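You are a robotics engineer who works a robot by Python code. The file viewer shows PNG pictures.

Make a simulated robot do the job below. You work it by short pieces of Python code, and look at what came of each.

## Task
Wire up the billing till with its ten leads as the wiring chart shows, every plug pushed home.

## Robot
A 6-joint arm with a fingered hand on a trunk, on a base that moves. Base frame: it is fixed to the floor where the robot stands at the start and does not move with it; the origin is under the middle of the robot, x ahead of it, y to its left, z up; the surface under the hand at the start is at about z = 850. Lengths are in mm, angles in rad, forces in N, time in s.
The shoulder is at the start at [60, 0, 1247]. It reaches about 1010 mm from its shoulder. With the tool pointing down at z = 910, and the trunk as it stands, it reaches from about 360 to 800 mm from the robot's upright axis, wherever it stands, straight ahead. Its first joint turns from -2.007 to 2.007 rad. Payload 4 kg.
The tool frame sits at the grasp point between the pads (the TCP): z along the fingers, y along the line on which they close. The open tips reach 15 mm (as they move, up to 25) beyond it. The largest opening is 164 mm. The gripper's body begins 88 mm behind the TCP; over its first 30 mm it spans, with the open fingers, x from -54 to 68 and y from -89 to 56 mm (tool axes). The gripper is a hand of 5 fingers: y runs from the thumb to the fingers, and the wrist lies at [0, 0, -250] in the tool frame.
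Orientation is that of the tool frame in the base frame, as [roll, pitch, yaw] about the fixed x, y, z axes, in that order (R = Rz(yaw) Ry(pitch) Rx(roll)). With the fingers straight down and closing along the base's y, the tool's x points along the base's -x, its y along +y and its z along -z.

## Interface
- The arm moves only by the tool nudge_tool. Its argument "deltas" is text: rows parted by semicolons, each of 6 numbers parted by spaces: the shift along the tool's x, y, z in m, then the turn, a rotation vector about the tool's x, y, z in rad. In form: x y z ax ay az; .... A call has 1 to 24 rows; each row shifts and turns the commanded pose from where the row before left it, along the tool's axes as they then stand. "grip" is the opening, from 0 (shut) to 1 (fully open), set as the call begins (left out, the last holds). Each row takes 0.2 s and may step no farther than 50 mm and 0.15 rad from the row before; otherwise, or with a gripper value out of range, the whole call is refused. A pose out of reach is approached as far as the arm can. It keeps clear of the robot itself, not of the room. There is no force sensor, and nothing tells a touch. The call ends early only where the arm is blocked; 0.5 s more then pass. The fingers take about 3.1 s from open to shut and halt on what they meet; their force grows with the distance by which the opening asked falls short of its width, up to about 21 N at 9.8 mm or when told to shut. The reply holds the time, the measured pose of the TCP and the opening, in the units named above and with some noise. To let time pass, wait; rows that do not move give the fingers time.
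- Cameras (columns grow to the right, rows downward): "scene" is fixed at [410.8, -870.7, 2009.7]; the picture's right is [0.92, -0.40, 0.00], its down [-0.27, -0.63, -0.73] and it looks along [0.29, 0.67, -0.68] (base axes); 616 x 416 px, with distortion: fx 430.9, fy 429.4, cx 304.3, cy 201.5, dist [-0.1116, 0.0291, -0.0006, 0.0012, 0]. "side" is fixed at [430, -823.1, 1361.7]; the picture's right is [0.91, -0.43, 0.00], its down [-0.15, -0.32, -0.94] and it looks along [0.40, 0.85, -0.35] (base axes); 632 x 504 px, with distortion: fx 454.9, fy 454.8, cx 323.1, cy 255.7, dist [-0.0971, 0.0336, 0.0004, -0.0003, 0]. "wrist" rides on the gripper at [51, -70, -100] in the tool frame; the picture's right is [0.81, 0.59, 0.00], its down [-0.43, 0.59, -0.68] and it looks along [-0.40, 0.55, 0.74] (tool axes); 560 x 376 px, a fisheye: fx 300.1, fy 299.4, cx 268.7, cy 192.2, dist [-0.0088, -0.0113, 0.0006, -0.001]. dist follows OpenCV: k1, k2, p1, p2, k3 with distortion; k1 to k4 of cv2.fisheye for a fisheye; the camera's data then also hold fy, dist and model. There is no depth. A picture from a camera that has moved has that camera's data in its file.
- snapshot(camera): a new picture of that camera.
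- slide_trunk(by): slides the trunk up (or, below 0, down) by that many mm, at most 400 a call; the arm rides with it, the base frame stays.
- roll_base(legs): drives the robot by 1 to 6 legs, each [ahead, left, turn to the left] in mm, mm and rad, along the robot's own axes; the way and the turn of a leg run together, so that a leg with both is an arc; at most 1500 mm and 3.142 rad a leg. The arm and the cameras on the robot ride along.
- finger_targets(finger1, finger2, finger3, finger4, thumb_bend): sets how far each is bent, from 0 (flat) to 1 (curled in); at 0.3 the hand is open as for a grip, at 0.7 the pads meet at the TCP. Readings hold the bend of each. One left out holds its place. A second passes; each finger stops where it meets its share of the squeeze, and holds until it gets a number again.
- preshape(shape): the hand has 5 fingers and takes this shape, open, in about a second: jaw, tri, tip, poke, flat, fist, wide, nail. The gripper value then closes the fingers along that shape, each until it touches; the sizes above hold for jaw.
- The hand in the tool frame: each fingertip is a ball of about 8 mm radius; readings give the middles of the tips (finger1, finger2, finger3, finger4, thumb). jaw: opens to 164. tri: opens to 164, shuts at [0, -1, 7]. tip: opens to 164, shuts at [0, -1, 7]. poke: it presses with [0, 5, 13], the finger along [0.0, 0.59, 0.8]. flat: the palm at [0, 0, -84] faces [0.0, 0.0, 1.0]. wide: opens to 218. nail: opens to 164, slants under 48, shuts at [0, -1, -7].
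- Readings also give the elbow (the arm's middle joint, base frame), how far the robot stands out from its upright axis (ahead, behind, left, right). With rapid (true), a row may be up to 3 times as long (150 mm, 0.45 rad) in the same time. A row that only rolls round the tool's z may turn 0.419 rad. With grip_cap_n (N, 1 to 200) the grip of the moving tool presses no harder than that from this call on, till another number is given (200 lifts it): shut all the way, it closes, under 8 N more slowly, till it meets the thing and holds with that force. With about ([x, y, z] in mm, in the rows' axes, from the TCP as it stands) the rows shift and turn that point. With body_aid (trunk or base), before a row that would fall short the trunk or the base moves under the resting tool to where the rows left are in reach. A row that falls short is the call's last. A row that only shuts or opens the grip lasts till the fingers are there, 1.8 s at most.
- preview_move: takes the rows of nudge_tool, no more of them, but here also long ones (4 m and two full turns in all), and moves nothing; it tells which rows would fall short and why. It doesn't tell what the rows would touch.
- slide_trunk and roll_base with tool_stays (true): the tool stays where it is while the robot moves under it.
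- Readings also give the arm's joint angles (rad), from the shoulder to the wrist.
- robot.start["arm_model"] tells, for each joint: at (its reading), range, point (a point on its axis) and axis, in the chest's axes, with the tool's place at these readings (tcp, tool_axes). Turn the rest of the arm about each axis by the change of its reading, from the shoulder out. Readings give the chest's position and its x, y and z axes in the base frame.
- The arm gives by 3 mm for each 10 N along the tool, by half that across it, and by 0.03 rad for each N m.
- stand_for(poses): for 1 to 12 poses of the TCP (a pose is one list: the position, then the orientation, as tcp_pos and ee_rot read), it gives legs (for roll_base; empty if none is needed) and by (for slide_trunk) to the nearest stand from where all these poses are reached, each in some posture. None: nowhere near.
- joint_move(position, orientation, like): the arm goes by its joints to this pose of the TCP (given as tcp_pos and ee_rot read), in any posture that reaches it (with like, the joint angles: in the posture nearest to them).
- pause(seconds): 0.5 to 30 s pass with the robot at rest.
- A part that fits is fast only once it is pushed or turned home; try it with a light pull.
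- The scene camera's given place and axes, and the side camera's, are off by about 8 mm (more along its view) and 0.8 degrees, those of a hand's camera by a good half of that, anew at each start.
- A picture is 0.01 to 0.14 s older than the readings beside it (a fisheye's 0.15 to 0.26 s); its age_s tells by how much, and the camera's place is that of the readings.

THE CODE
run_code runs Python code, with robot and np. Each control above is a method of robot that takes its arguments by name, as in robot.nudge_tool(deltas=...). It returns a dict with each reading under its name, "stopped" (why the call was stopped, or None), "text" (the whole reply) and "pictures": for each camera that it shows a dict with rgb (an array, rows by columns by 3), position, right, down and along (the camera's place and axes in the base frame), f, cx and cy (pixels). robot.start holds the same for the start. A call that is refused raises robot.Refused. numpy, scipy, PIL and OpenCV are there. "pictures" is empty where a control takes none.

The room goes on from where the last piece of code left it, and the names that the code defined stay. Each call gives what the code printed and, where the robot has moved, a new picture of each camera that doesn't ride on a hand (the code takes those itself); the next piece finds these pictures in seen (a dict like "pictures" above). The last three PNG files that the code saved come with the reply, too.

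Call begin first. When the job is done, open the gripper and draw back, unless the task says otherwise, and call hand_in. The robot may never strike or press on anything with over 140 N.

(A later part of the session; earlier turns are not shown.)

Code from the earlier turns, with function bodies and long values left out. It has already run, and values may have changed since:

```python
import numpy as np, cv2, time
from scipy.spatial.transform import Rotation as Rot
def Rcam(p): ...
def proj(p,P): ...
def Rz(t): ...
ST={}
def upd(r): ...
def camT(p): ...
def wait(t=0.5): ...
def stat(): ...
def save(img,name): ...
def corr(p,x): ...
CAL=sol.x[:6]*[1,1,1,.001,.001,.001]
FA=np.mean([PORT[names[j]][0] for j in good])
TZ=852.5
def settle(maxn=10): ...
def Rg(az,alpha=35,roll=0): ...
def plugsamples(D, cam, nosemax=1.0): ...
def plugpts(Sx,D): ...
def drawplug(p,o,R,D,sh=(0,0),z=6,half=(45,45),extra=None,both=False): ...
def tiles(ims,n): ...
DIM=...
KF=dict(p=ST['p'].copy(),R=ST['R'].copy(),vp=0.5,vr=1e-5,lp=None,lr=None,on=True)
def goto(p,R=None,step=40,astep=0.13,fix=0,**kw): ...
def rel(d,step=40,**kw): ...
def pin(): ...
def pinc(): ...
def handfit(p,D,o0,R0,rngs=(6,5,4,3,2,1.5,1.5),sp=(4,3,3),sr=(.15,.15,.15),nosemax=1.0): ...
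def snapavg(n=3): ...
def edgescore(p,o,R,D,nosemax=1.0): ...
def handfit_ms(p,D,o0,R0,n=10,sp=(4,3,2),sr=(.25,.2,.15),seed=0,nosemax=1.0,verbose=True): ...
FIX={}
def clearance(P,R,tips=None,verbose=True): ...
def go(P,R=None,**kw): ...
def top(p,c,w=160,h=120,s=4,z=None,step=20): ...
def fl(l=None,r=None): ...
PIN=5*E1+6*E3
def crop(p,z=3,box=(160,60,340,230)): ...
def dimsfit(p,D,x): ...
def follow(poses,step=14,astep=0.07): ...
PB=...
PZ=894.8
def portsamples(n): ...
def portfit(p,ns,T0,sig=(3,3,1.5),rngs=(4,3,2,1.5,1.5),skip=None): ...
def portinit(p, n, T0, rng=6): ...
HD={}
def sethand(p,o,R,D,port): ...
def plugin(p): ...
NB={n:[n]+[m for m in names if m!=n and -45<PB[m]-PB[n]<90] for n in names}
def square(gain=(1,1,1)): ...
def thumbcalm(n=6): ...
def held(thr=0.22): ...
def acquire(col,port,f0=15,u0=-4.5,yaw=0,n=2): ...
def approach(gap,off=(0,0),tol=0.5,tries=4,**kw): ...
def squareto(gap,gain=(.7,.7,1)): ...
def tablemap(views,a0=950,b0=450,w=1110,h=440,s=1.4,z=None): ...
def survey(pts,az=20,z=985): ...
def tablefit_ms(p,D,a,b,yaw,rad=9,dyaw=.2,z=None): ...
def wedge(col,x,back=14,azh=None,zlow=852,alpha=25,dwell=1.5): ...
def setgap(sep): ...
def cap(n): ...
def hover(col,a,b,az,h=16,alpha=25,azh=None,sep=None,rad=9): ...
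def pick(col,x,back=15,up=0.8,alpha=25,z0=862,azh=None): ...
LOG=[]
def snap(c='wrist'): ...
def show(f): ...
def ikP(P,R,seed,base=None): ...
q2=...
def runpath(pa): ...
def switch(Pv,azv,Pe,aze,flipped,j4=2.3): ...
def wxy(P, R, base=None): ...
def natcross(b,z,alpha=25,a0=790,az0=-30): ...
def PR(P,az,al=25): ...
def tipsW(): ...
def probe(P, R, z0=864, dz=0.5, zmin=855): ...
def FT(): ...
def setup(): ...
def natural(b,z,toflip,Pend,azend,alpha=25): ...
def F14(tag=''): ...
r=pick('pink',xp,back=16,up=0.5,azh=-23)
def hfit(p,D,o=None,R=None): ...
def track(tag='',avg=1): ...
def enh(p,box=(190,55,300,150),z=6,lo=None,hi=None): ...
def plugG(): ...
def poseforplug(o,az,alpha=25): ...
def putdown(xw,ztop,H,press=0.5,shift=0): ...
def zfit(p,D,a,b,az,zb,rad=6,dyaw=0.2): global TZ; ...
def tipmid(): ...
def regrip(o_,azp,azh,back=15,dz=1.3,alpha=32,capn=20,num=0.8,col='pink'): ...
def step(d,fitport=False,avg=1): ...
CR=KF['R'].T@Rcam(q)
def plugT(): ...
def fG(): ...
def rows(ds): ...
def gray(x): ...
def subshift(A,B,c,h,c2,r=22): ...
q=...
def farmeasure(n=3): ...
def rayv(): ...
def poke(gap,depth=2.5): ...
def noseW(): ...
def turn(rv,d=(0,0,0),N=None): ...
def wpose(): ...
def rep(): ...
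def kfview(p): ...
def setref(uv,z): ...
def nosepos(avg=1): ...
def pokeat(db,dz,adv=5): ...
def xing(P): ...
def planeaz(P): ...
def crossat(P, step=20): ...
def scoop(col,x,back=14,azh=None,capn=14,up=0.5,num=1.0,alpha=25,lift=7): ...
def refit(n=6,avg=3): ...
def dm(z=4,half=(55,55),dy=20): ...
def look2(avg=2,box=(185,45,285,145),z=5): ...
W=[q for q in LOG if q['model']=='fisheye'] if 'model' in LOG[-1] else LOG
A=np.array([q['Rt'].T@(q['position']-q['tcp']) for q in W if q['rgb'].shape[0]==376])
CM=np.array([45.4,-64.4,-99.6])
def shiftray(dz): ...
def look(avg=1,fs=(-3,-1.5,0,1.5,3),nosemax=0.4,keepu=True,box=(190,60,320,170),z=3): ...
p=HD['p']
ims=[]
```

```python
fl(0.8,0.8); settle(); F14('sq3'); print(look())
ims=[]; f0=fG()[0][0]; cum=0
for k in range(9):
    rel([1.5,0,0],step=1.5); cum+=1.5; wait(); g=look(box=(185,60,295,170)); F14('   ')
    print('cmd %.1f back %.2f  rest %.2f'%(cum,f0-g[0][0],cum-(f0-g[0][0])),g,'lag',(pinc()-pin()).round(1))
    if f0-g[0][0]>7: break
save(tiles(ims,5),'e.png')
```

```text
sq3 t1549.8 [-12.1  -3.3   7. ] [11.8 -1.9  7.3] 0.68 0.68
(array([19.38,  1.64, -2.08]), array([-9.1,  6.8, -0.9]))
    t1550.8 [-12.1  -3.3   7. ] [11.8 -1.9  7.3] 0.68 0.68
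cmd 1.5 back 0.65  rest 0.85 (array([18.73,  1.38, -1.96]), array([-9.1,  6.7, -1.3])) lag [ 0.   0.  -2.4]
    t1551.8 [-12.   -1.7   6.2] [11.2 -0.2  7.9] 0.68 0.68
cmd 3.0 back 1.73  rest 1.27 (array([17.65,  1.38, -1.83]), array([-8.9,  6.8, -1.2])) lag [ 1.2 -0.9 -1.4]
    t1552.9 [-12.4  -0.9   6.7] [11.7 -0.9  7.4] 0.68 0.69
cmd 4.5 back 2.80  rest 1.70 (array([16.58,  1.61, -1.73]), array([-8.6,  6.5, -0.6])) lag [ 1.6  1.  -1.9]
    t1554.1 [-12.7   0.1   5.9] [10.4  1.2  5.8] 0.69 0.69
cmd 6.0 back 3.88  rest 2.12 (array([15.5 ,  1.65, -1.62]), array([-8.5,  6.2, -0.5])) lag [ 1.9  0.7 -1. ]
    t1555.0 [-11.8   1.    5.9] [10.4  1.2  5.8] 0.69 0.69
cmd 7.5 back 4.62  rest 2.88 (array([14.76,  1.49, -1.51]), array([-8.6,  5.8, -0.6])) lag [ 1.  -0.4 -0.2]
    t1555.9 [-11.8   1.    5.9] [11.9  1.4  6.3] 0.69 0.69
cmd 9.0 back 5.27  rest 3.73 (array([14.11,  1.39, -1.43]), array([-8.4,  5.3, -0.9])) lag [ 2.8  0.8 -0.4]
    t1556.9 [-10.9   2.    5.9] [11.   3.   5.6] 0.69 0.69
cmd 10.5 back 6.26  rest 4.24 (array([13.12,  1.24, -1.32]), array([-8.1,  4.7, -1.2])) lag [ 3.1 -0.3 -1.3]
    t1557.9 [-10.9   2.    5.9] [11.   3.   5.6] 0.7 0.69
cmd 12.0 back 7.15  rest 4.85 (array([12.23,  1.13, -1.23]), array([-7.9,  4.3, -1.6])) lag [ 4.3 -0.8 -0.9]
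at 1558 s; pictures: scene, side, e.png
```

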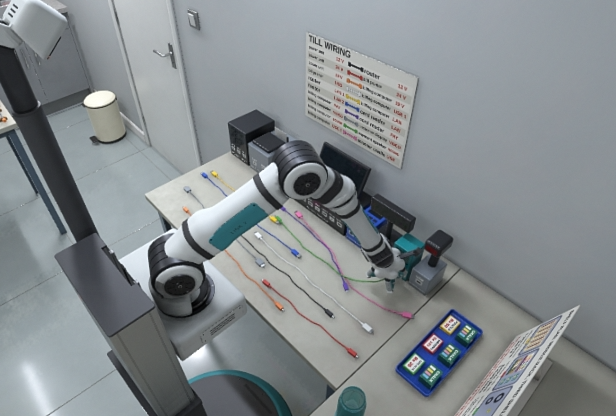

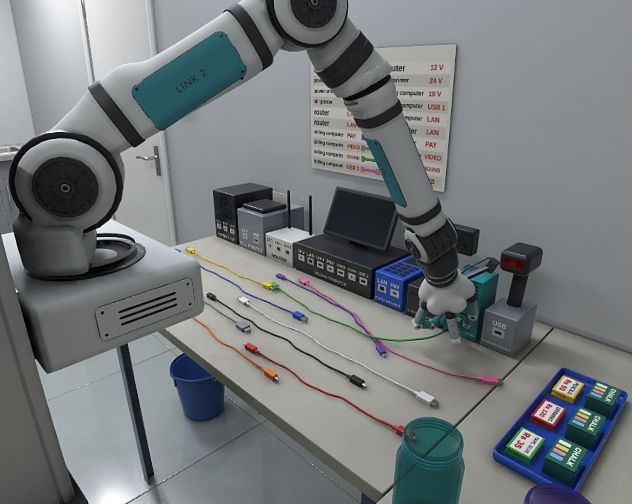

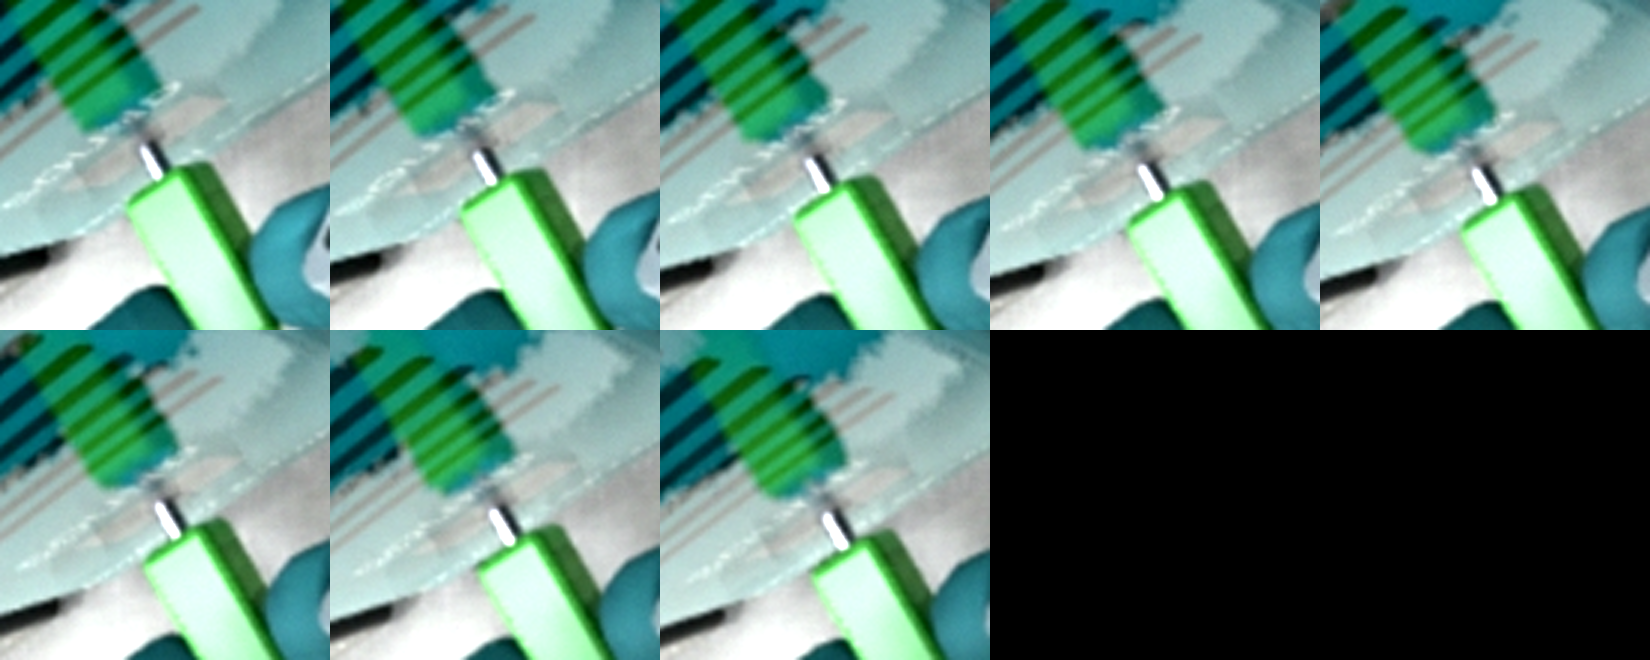

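```python
ims=[]
for k in range(10):
    rel([-2,0,0],step=2); cum-=2; wait(); g=look(box=(185,50,295,160)); F14('   ')
    print('cmd %.1f back %.2f  rest %.2f'%(cum,f0-g[0][0],cum-(f0-g[0][0])),g,'lag',(pinc()-pin()).round(1))
    if cum-(f0-g[0][0])<-2.8: break
save(tiles(ims,5),'e.png')
```

```text
t1558.9 [-10.9   2.    5.9] [11.   3.   5.6] 0.69 0.69
cmd 10.0 back 6.47  rest 3.53 (array([12.91,  1.08, -1.28]), array([-7.9,  3.9, -1.8])) lag [ 2.9 -0.8 -0.9]
    t1559.8 [-10.8   1.4   5.9] [11.2  2.1  4.8] 0.69 0.69
cmd 8.0 back 5.29  rest 2.71 (array([14.09,  1.11, -1.37]), array([-7.8,  3.9, -1.8])) lag [ 2.1 -0.1 -1.1]
    t1560.9 [-10.8   0.    6.1] [10.8  0.9  6.1] 0.69 0.69
cmd 6.0 back 4.43  rest 1.57 (array([14.95,  1.01, -1.42]), array([-7.8,  3.7, -2.3])) lag [ 0.6 -1.5 -1.7]
    t1561.8 [-11.3  -0.9   6.1] [12.7  0.3  6.8] 0.69 0.69
cmd 4.0 back 3.50  rest 0.50 (array([15.88,  0.82, -1.46]), array([-7.9,  3.7, -2.6])) lag [-0.3 -0.2 -1.2]
    t1562.7 [-11.9  -1.7   7.3] [10.9 -1.5  7. ] 0.68 0.68
cmd 2.0 back 1.67  rest 0.33 (array([17.71,  1.67, -1.71]), array([-8. ,  3.9, -1.3])) lag [-1.2  0.7 -0.1]
    t1563.7 [-11.8  -2.6   7.5] [11.2 -2.7  6.9] 0.68 0.68
cmd 0.0 back 0.63  rest -0.63 (array([18.75,  1.53, -1.76]), array([-8.2,  4.2, -1.6])) lag [-0.9  1.3 -1.1]
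    t1565.4 [-12.   -1.2   6.7] [11.6 -0.9  7.1] 0.68 0.68
cmd -2.0 back 2.80  rest -4.80 (array([16.58,  1.79, -1.63]), array([-8.2,  4. , -0.9])) lag [ 0.1  0.6 -0. ]
at 1565 s; pictures: scene, side, e.png
```

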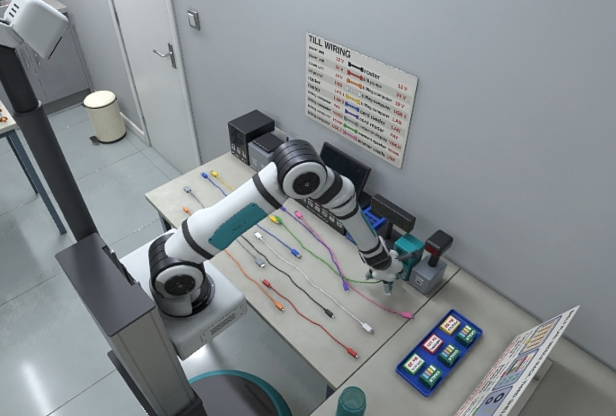

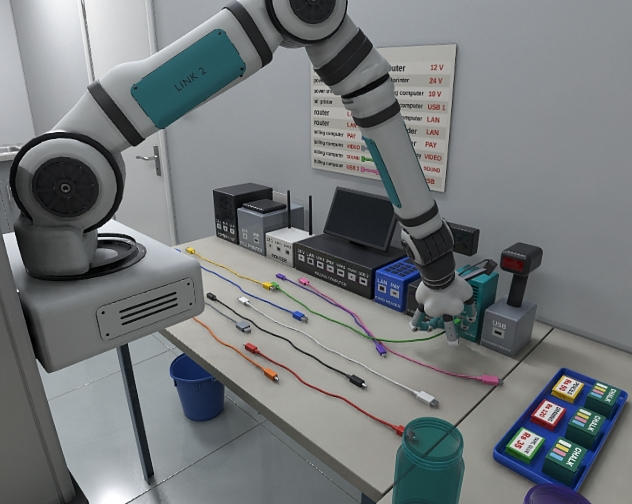

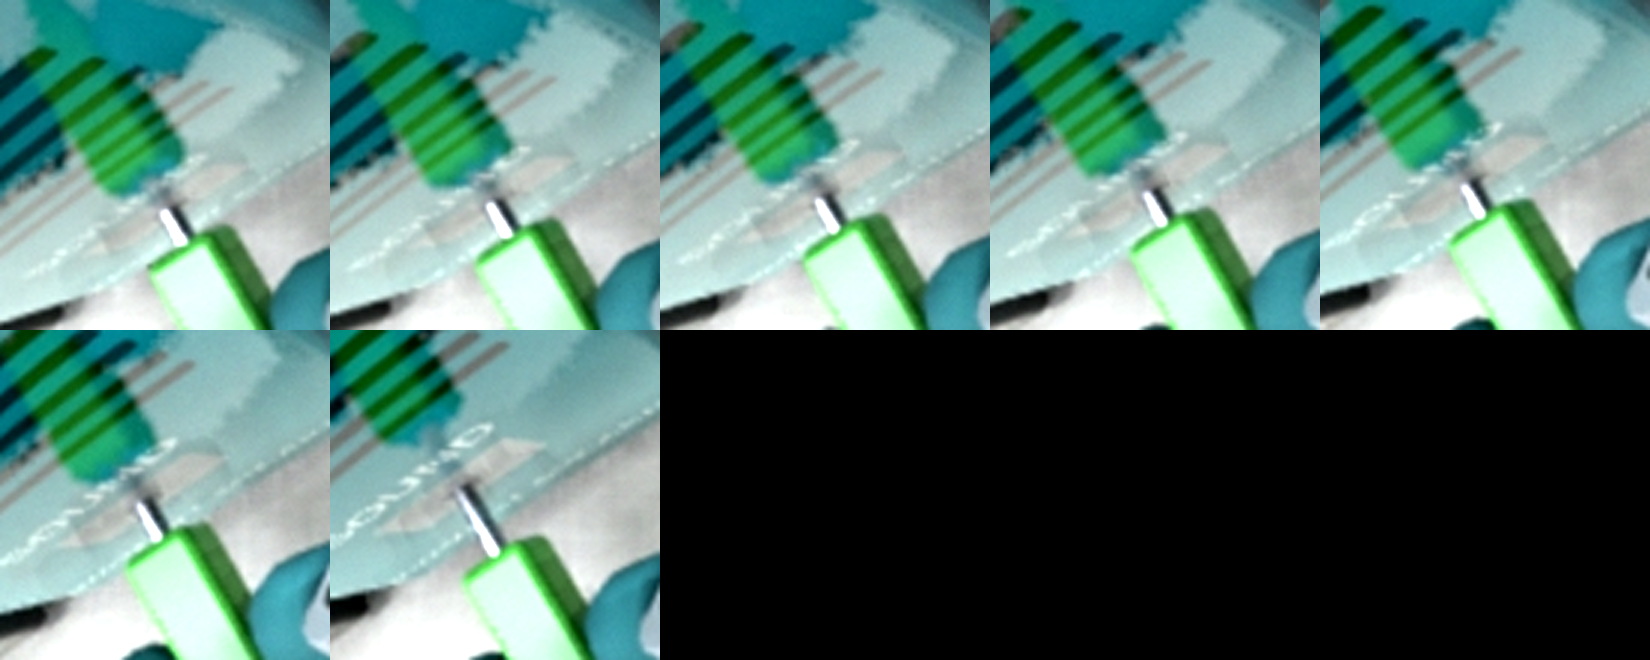

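```python
ims=[]; f0=fG()[0][0]; cum=0
def rp(tag):
    g=look(box=(185,60,295,170)); b=f0-g[0][0]
    print(tag,'cmd %.1f back %.2f  adv~%.2f'%(cum,b,cum-b*1.55),g); return b
def circle(r=1.5,adv=1.5,n=8):
    th=np.linspace(0,2*np.pi,n+1); pts=[np.zeros(3)]+[np.array([adv*(i+1)/(n+2),r*np.sin(t),r*np.cos(t)]) for i,t in enumerate(th)]+[np.array([adv,0,0])]
    rows(np.diff(np.array(pts),axis=0))
for k in range(9):
    circle(1.5,2.0); cum+=2; wait(); b=rp(k)
    if b>4.5: break
save(tiles(ims,5),'e.png'); F14()
```

```text
0 cmd 2.0 back 1.33  adv~-0.06 (array([15.25,  1.63, -1.52]), array([-8.1,  3.9, -1.1]))
1 cmd 4.0 back 2.21  adv~0.57 (array([14.37,  1.51, -1.44]), array([-8. ,  3.8, -1.2]))
2 cmd 6.0 back 2.65  adv~1.89 (array([13.93,  0.99, -1.34]), array([-8.1,  3.6, -2.7]))
3 cmd 8.0 back 2.44  adv~4.22 (array([14.14,  1.28, -1.39]), array([-7.6,  3.5, -2.3]))
4 cmd 10.0 back 3.28  adv~4.92 (array([13.3 ,  1.39, -1.35]), array([-7.3,  3.3, -2. ]))
5 cmd 12.0 back 4.34  adv~5.27 (array([12.24,  1.27, -1.28]), array([-7.1,  3.1, -1.9]))
6 cmd 14.0 back 5.28  adv~5.82 (array([11.3 ,  1.26, -1.22]), array([-6.9,  2.7, -1.8]))
 t1585.0 [-11.4   3.2   5.5] [11.2  2.7  5.5] 0.7 0.7
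at 1585 s; pictures: scene, side, e.png
```

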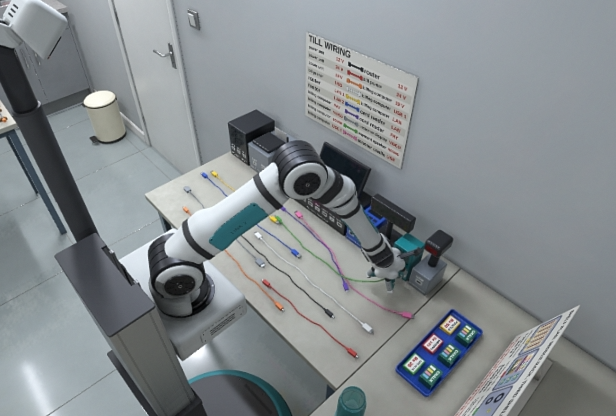

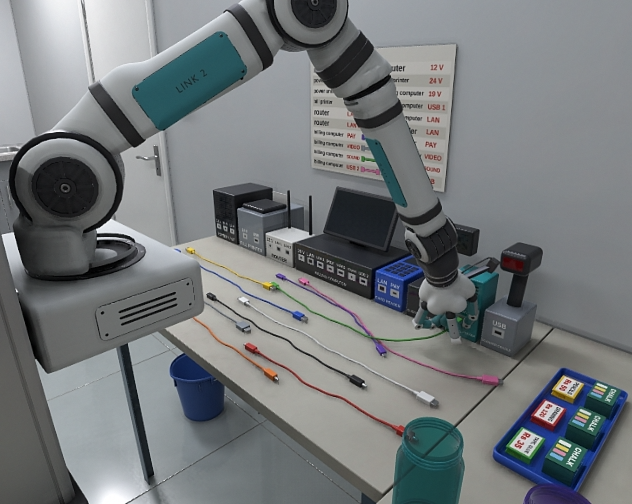

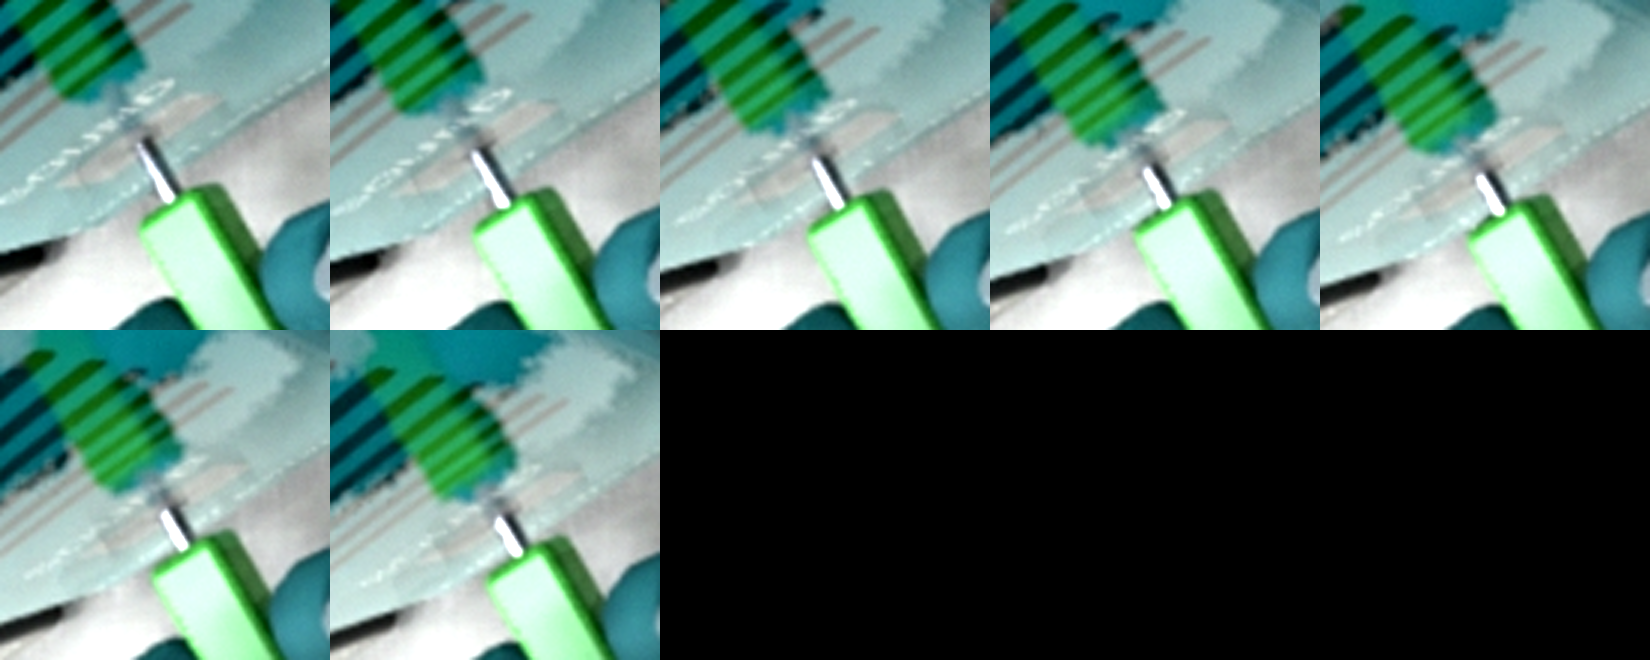

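```python
rel([-5,0,0],step=2); wait(); rp('unload')
cap(14); setgap(36); wait(); rp('open')
KF['on']=True
rel([-14,0,6],step=5); wait(); p1=snapavg(3)
go(np.array([870,-500,905.]),Rg(0,42,0),step=10,astep=0.07); wait(); p2=snapavg(3)
save(tiles([crop(p1,4,(150,30,300,180)),crop(p2,4,(150,30,300,180))],2),'c.png'); save(p2['rgb'],'w.png')
```

```text
unload cmd 14.0 back 3.03  adv~9.30 (array([13.55,  1.11, -1.32]), array([-6.7,  2.6, -2.3]))
gap 0.649 [  7.5 -19.6   7.3   5.3  19.3   6.3]
open cmd 14.0 back 3.18  adv~9.07 (array([13.4 ,  1.76, -1.39]), array([-6.8,  1.8, -2.2]))
at 1596 s; pictures: scene, side, c.png, w.png
```

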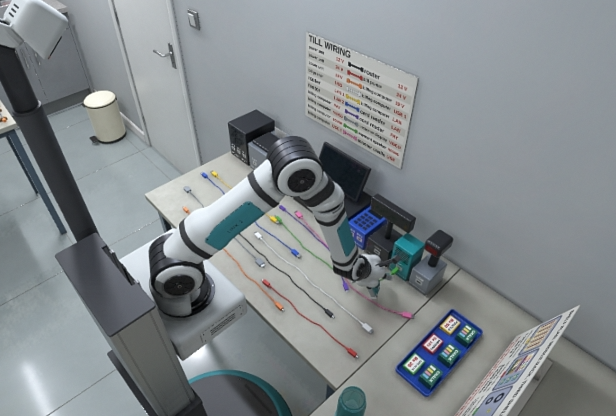

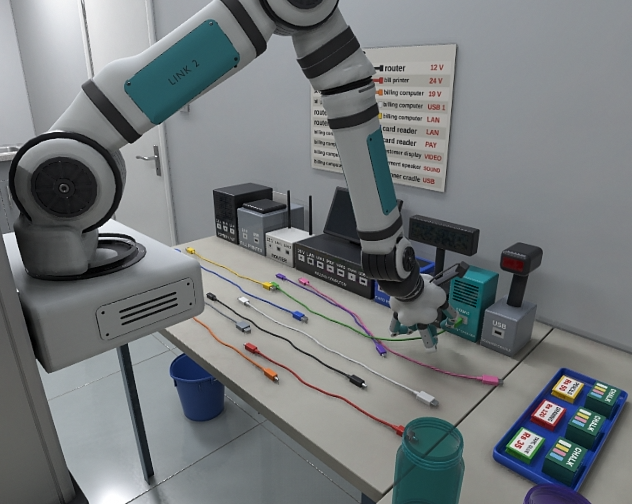

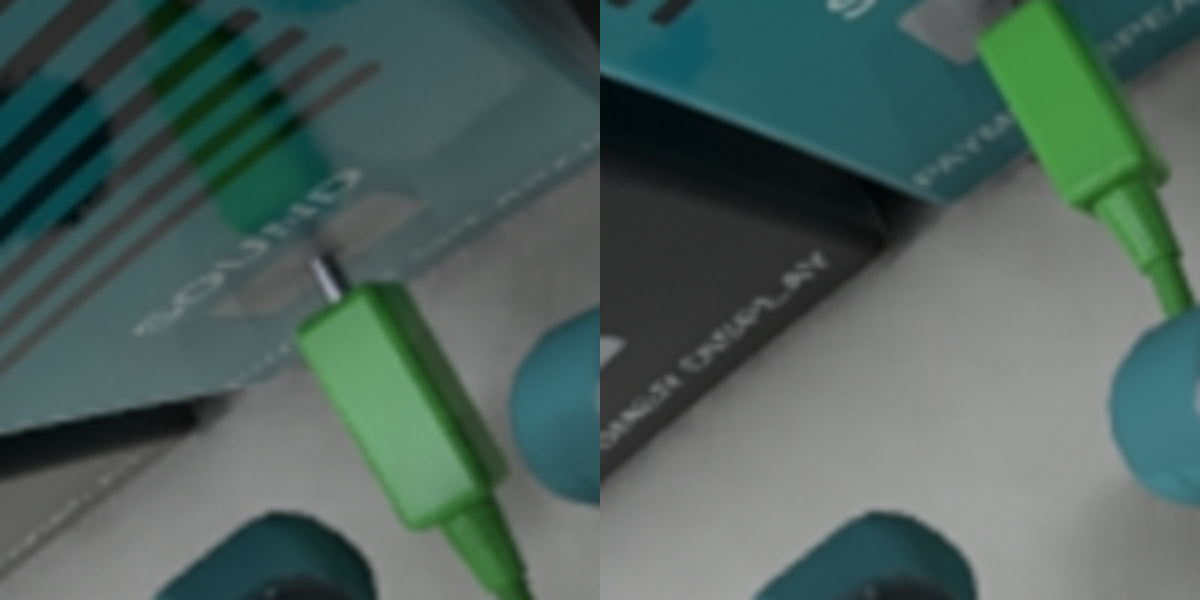

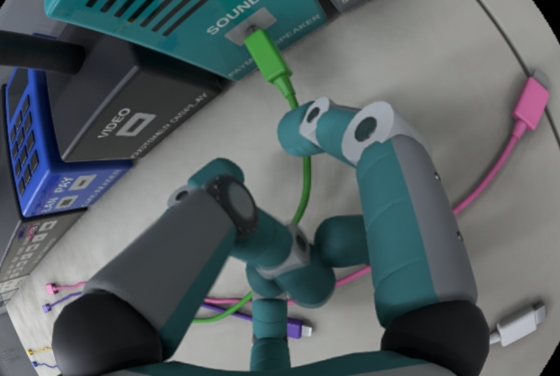

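```python
go(np.array([830,-540,935.]),Rg(-5,25,0))
crossat(np.array([815,-570,930.]))
go(np.array([765,-590,935.]),Rg(-78,25,0)); wait(); p=snap(); stat()
save(top(p,(760,-600),240,240,3),'t.png')
```

```text
cross at [ 815. -570.  930.] az -26.4 alpha 25.5
[ 0.43  0.67  2.02  1.75 -0.11  1.63]
t 1604.1 p [ 763.77 -582.31  938.4 ] z [ 0.09 -0.42 -0.9 ] y [-0.19  0.88 -0.43] q [0.372, 0.668, 0.0, 1.997, 2.105, -0.435, 1.962] base [ 242.02 -313.26    0.03] chest 1255.1
at 1604 s; pictures: scene, side, t.png
```

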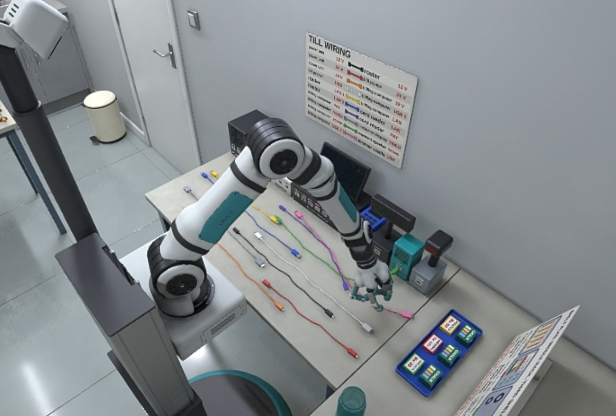

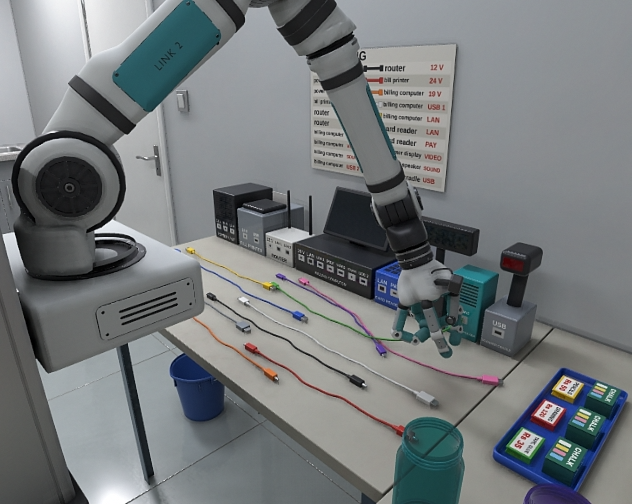

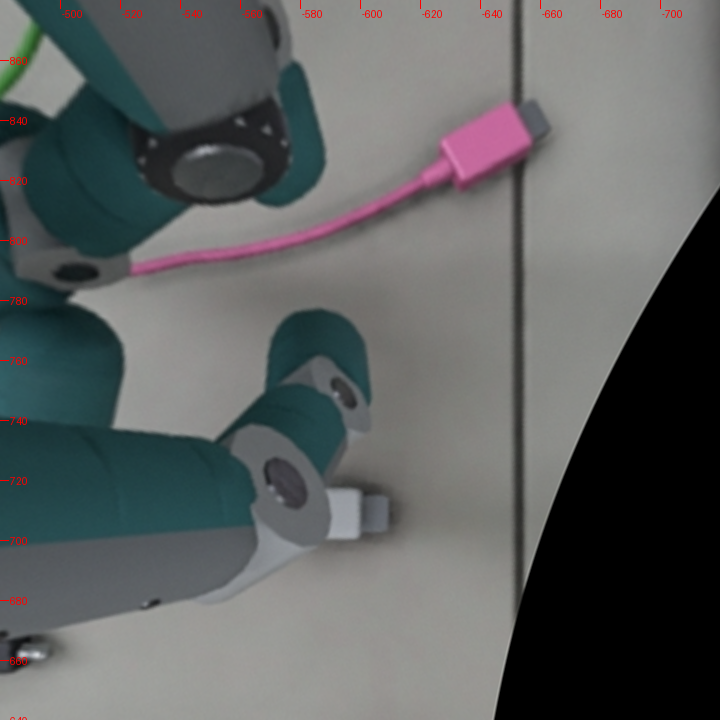

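```python
def plugG(): return plugT()
def track(tag='',avg=1):
    g=look(avg,fs=(-1.5,0,1.5),nosemax=1.0); ims[-1]=crop(HD['p'],2); print(tag,g,'sc %.2f'%HD['score'])
    if HD['score']<0.15: raise RuntimeError('plug lost?')
    return HD['p']
def putdown(xw,ztop,H,press=0.3,shift=0,dyaw=0):
    az=np.degrees(xw[2]); o=np.array([xw[0]+shift*np.cos(xw[2]),xw[1]+shift*np.sin(xw[2]),ztop+H/2])
    x,R=poseforplug(o,az+dyaw)
    goto(np.r_[KF['p'][:2],max(KF['p'][2],x[2]+8)],step=6)
    goto(x+[0,0,8],R,step=7,astep=0.05,fix=1); wait(); p1=track('above')
    x,R=poseforplug(o,az+dyaw)
    goto(x+[0,0,2],R,step=3); rel([0,0,-2-press],step=1.3); wait(); p2=track('down'); print(pin(),pinc())
    return p1,p2
p,xp,im=hover('pink',838,-654,-62)
im2=scoop('pink',xp,back=17,azh=np.degrees(xp[2]))
ims=[]
follow([PR((790,-600,876),-75),PR((727,-562,878),-86)],step=9,astep=0.05); wait()
p=track('carry')
xw,imw,sc=tablefit_ms(p,DIM['white'],708,-599,np.radians(-90),rad=5); print(xw,sc)
putdown(xw,852.3+7.6,7.6)
cap(4); fl(0.654,0.654); wait(1); F14('open'); p=snapavg(2); ims.append(crop(p,2))
x,im3,sc=zfit(p,DIM['pink'],xw[0],xw[1],xw[2]-0.15,TZ+7.6,dyaw=0.3); print(x,np.degrees(x[2]),sc)
save(tiles(ims,4),'c.png'); save(tiles([im,imw,im3],3),'m.png')
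```

```text
gap 0.647 [  7.4 -19.7   7.6   5.7  20.    6.9]
plug [ 839.54 -652.88] -61.3609961640528 score 0.38
touch at 861.0 read 859.9 [-1.7  0.5 -0.7  0.7 -0.2  0.1]
[  7.1 -18.2   6.1   6.7  18.4   6.8]
front centre rel pinch (f,l,u) [18.11  0.89 -3.4 ] roll,pitch(down+),yaw [0.23 0.07 0.01]
light t1617.6 [-16.   -5.7   6.2] [16.6 -5.8  7.1] 0.65 0.66
curl t1619.8 [-15.4  -4.5   6.2] [14.2 -3.9  6.1] 0.67 0.67
lift t1621.2 [-15.4  -4.5   6.2] [14.2 -3.9  6.1] 0.67 0.67
0.33 front centre rel pinch (f,l,u) [17.45 -0.29 -2.57] roll,pitch(down+),yaw [-0.67  1.38  0.17]
0.33 front centre rel pinch (f,l,u) [17.45 -0.29 -2.57] roll,pitch(down+),yaw [-0.68  1.39  0.17]
0.33 front centre rel pinch (f,l,u) [17.45 -0.29 -2.58] roll,pitch(down+),yaw [-0.66  1.37  0.16]
[ 832.7  -638.64  866.88] (array([16.81,  1.39, -3.54]), array([-0.8,  1.6,  0.2]))
carry (array([16.87,  1.25, -3.54]), array([-1.3,  1.7, -0.4])) sc 0.41
[ 709.94 -599.13   -1.57] 0.4291352820444381
above (array([16.86,  1.08, -3.53]), array([-0.9,  1.5, -0.3])) sc 0.32
down (array([17.27,  2.19, -3.56]), array([-1.1,  2.1, -1.6])) sc 0.30
[ 709.95 -581.17  869.27] [ 709.29 -581.8   867.66]
open t1633.3 [-17.4  -6.1   6.2] [16.9 -5.2  6.9] 0.65 0.65
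[ 703.8  -601.04   -1.91] -109.44225221519304 0.26164843833818663
at 1634 s; pictures: scene, side, c.png, m.png
```

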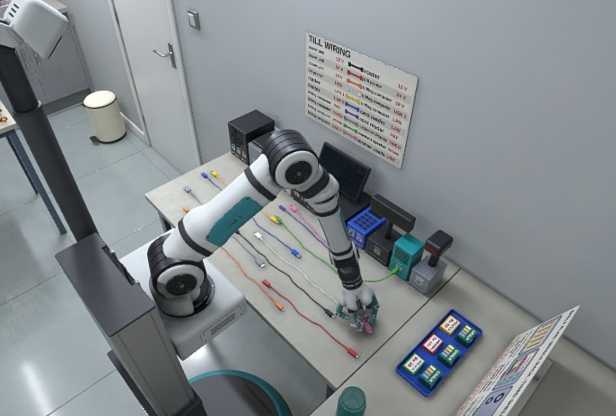

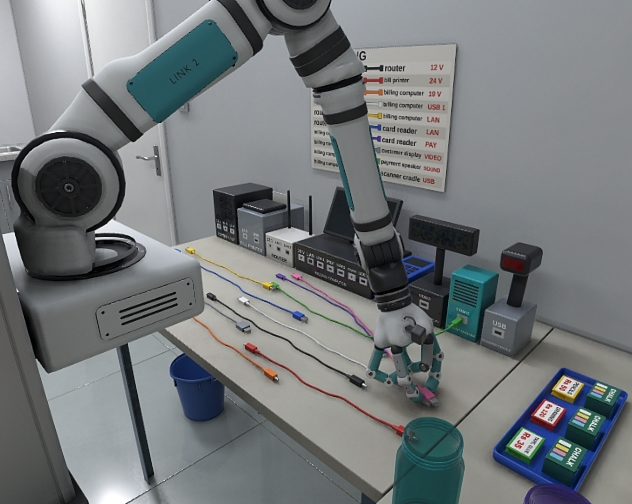

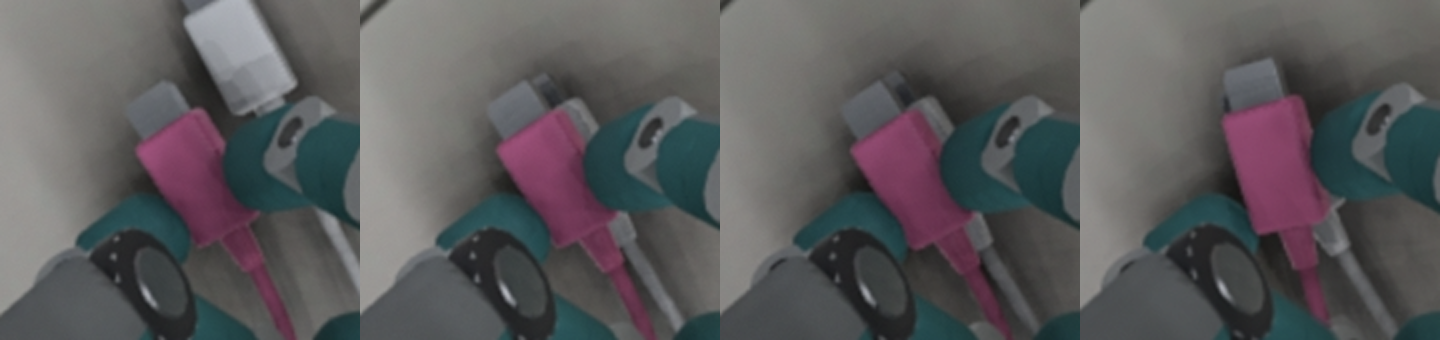

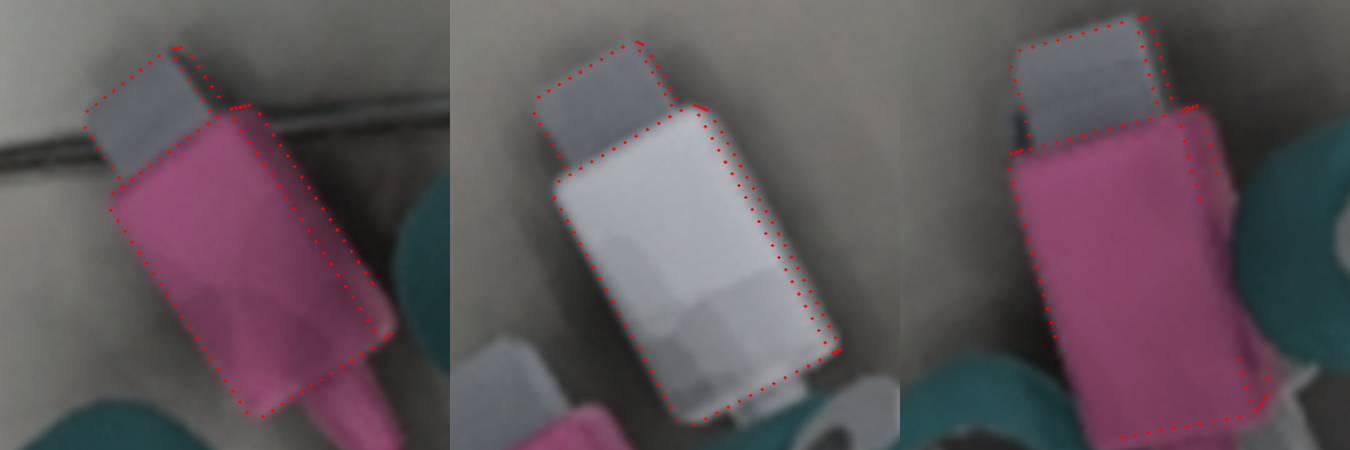

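```python
def setu(delta,pitch=None):
    # put the plug's axis 'delta' below the line of the ball centres, sliding along the line of sight
    for it in range(3):
        ot,Rt=plugT(); tm=tipmid()
        cur=(tm-ot)@Rt[:,2]
        r=CM-ot; r/=(r@Rt[:,2]); ot2=ot+r*(cur-delta)
        HD['oc']=CR.T@(ot2-CM)
    ot,Rt=plugT(); d=Rt.T@(tipmid()-ot); print('balls rel plug',d.round(1),'shifted %.1f'%0)
    return d
def ballsrel():
    ot,Rt=plugT(); return (Rt.T@(tipmid()-ot)).round(1)
def regrip(x,zc,col,back=20,alpha=33,capn=200,num=0.8,dyaw=0,lift=10):
    azp=x[2]; o_=np.array([x[0],x[1],zc])
    R=Rg(np.degrees(azp)+dyaw,alpha,0); C=o_-back*np.array([np.cos(azp),np.sin(azp),0])
    xx=C-R@np.array([0,-5.,7.]); c=clearance(xx+R@PIN,R)
    if c<3: raise RuntimeError('clear')
    goto(xx,R,step=2,astep=0.05,fix=1); wait(); pa=snap(); F14('down'); print(tipsW())
    cap(4); fl(0.72,0.72); settle(); F14('light'); pb=snap()
    cap(capn); fl(num,num); settle(); F14('sq'); pc=snap()
    rel([0,0,lift],step=3); wait(); fl(num,num); settle(); pd=snapavg(2); F14('lift')
    o0=KF['p']+KF['R']@tipmid()+Rz(azp)@np.array([back,0,0])
    o,Rp=handfit_ms(pd,DIM[col],o0,Rz(azp),n=8,sp=(3,3,1.5),sr=(0.06,0.05,0.15),verbose=False)[:2]
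    sethand(pd,o,Rp,DIM[col],None); HD.update(p=pd,o=o,R=Rp); print(fG(),ballsrel(),'sc %.2f'%edgescore(pd,o,Rp,DIM[col]))
    return tiles([crop(q,2) for q in (pa,pb,pc,pd)],4), drawplug(pd,o,Rp,DIM[col],z=5,half=(50,50))
x=np.array([703.3,-600.8,np.radians(-109)])
a_,b_=regrip(x,865.2,'pink',back=20)
save(a_,'c.png'); save(b_,'m.png'); stat()
```

```text
clear [(148.4, 'spk', 'wrist'), (152.3, 'dhead', 'wrist'), (157.1, 'sc', 'palm')] table f1,f2,f3,f4,th,cam [  4.9   4.5   5.6   6.   23.6 128.2]
down t1637.1 [-17.4  -6.1   6.2] [16.9 -5.2  6.9] 0.65 0.65
[[ 724.86 -588.25  865.64]
 [ 692.58 -576.67  864.49]]
light t1640.1 [-15.1  -5.2   7. ] [16.  -5.2  6.7] 0.66 0.65
sq t1643.3 [-14.3  -2.9   5.6] [14.  -2.7  6.9] 0.67 0.67
lift t1647.2 [-13.4  -1.7   5.9] [15.5 -2.2  7.2] 0.68 0.67
(array([17.68,  0.14, -2.09]), array([-0.4,  9.7, -1.4])) [-19.9  -1.7  -3.1] sc 0.37
t 1647.2 p [ 712.3  -574.39  877.9 ] z [-0.18 -0.51 -0.84] y [ 0.28  0.79 -0.54] q [0.3, 0.867, 0.0, 1.915, 2.108, -0.681, 2.555] base [ 242.02 -313.26    0.03] chest 1255.1
at 1647 s; pictures: scene, side, c.png, m.png
```

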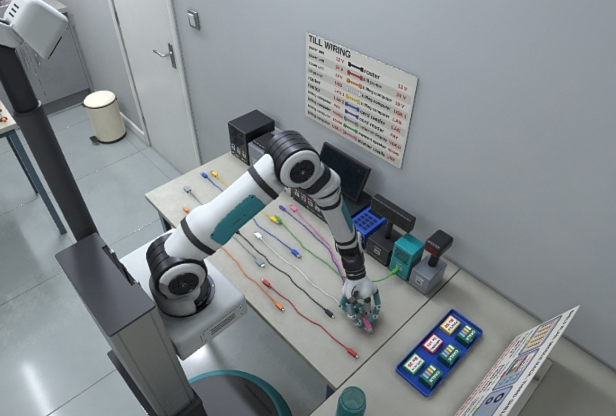

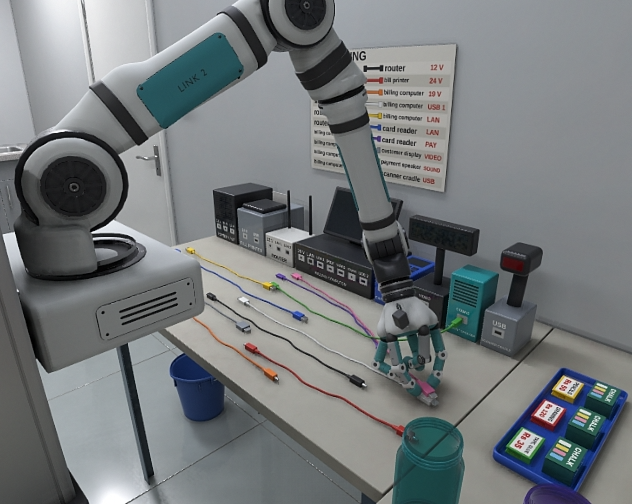

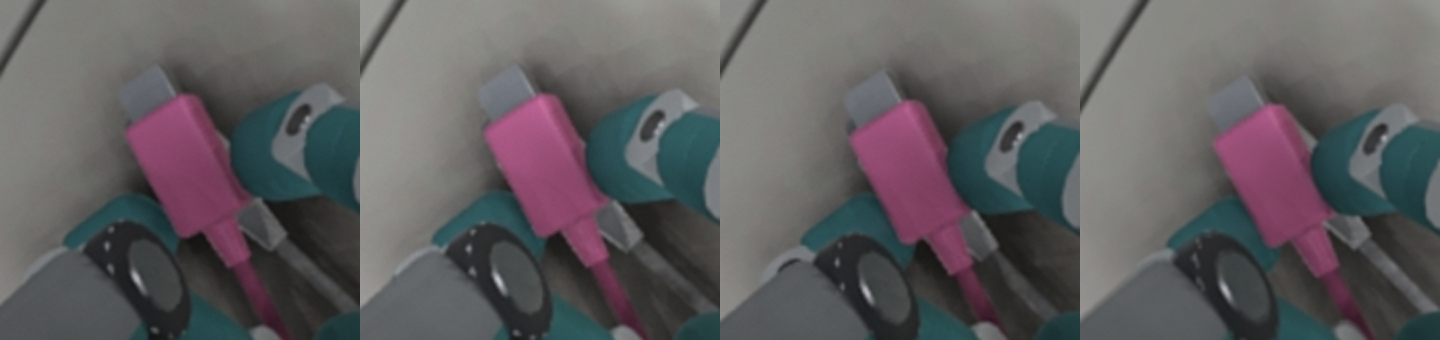

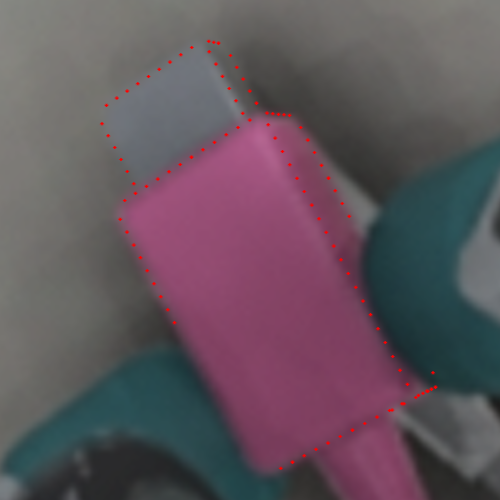

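```python
setu(-1.6); ims=[]
rel([0,0,22],step=6)
follow([PR((770,-588,905),-80,30),PR((815,-590,905),-45,26)],step=12,astep=0.07); wait(); track('mid')
crossat(np.array([835,-594,905.]),step=12)
go(np.array([884.,-601.5,896]),Rg(1,33,0),step=8,astep=0.05); wait()
HD['port']='scUSB'; HD['T']=np.array([-2.,1,-0.3])
def refit(n=6,avg=3,delta=None):
    d0=ballsrel()[2] if delta is None else delta
    p=snapavg(avg); o0,R0=plugin(p)
    o,R=handfit_ms(p,HD['D'],o0,R0,n=n,sp=(2,2,1.5),sr=(0.08,0.06,0.08),verbose=False)[:2]; sethand(p,o,R,HD['D'],HD['port'])
    print('refit',fG(),'balls',ballsrel(),'score %.2f'%edgescore(p,o,R,HD['D'])); setu(d0)
def far(avg=3,rng=3):
    # nose against port, z from the filtered pose; returns error (a,b,z)
    look(avg,fs=(0,),nosemax=1.0); ims.pop(); p=kfview(HD['p']); o,R=plugin(p); N=o+R[:,0]*HD['D'][3]
    T=portinit(p,HD['port'],HD['T'],rng=rng)
    T=portfit(p,NB[HD['port']],T,sig=(1.5,1.5,0.03)); T=np.array(T[0] if isinstance(T,tuple) else T); T[2]=ZOFF; HD['T']=T
    e=N-(np.array([FA,PB[HD['port']],PZ])+T); HD.update(err=e,N=N,pk=p)
    X=portsamples(HD['port'])[:,:3]+T; c=(proj(p,N)[0]+proj(p,X.mean(0))[0])/2
    im=cv2.resize(p['rgb'],None,fx=4,fy=4,interpolation=cv2.INTER_CUBIC)
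    for u,v in proj(p,X)*4+1.5: cv2.circle(im,(int(u),int(v)),1,(0,255,0),-1)
    Sx=plugsamples(HD['D'],R.T@(p['position']-o),1.0)
    for u,v in proj(p,o+plugpts(Sx,HD['D'])@R.T)*4+1.5: cv2.circle(im,(int(u),int(v)),1,(255,0,0),-1)
    x0=int(max(c[0]*4-210,0)); y0=int(max(c[1]*4-190,0)); HD['im']=im[y0:y0+440,x0:x0+440]
    print('far: nose-port',e.round(2),'T',T.round(1),'rpy',wpose(),'sc %.2f'%HD['score'])
    return e
ZOFF=0.2; HD['T'][2]=ZOFF
refit(); e=far(); save(HD['im'],'m.png'); stat()
```

```text
balls rel plug [-20.3  -2.3  -1.6] shifted 0.0
mid (array([17.91,  0.76, -3.67]), array([-1.3,  9.7, -2. ])) sc 0.40
cross at [ 835. -594.  905.] az -27.6 alpha 25.9
[0.55 0.78 1.91 1.48 0.11 1.43]
refit (array([17.91, -0.17, -1.52]), array([-2.4,  8.4, -2.1])) balls [-20.1  -1.5  -3.3] score 0.48
balls rel plug [-20.5  -2.2  -1.6] shifted 0.0
far: nose-port [-21.33   2.09   0.05] T [-4.  -0.7  0.2] rpy [-1.9  0.1 -2. ] sc 0.41
t 1661.2 p [ 878.09 -600.75  897.8 ] z [ 0.55  0.01 -0.84] y [-0.84 -0.01 -0.55] q [0.599, 0.89, 0.0, 1.765, 1.616, 0.309, 1.016] base [ 242.02 -313.26    0.03] chest 1255.1
at 1661 s; pictures: scene, side, m.png
```

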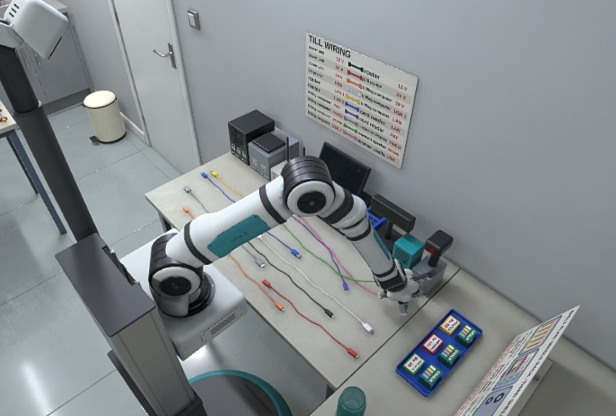

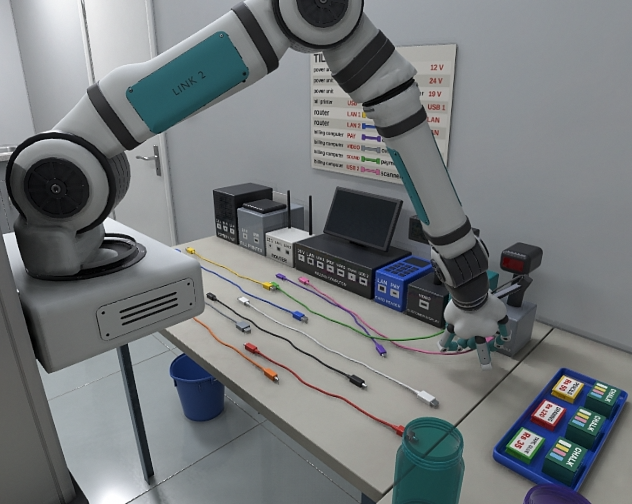

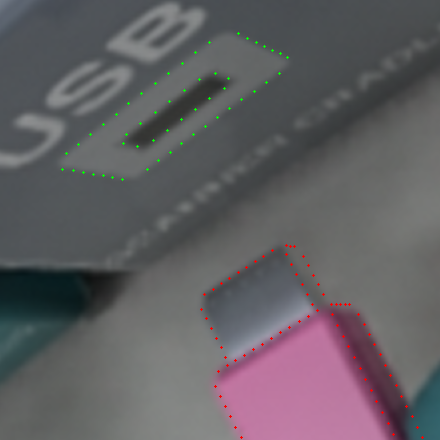

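```python
w=wpose(); turn([-w[0],-w[1]*0.5,-w[2]],[2,-e[1],-e[2]]); wait(); e=far(); I=[HD['im']]
rel([-e[0]-13,-e[1],-e[2]],step=3); wait(); e=far(); I.append(HD['im'])
rel([-e[0]-7,-0.8*e[1],-0.5*e[2]],step=3); wait(); e=far(rng=1.5); I.append(HD['im'])
save(tiles(I,3),'m.png')
```

```text
far: nose-port [-19.78   0.24   0.03] T [-3.6 -0.5  0.2] rpy [-0.6  0.1 -0.9] sc 0.40
far: nose-port [-13.12  -0.25  -0.09] T [-3.4 -0.4  0.2] rpy [-2.3  0.4 -1. ] sc 0.37
far: nose-port [-8.38 -2.48 -0.13] T [-1.8  1.6  0.2] rpy [-3.4  0.3 -1.1] sc 0.39
at 1668 s; pictures: scene, side, m.png
```

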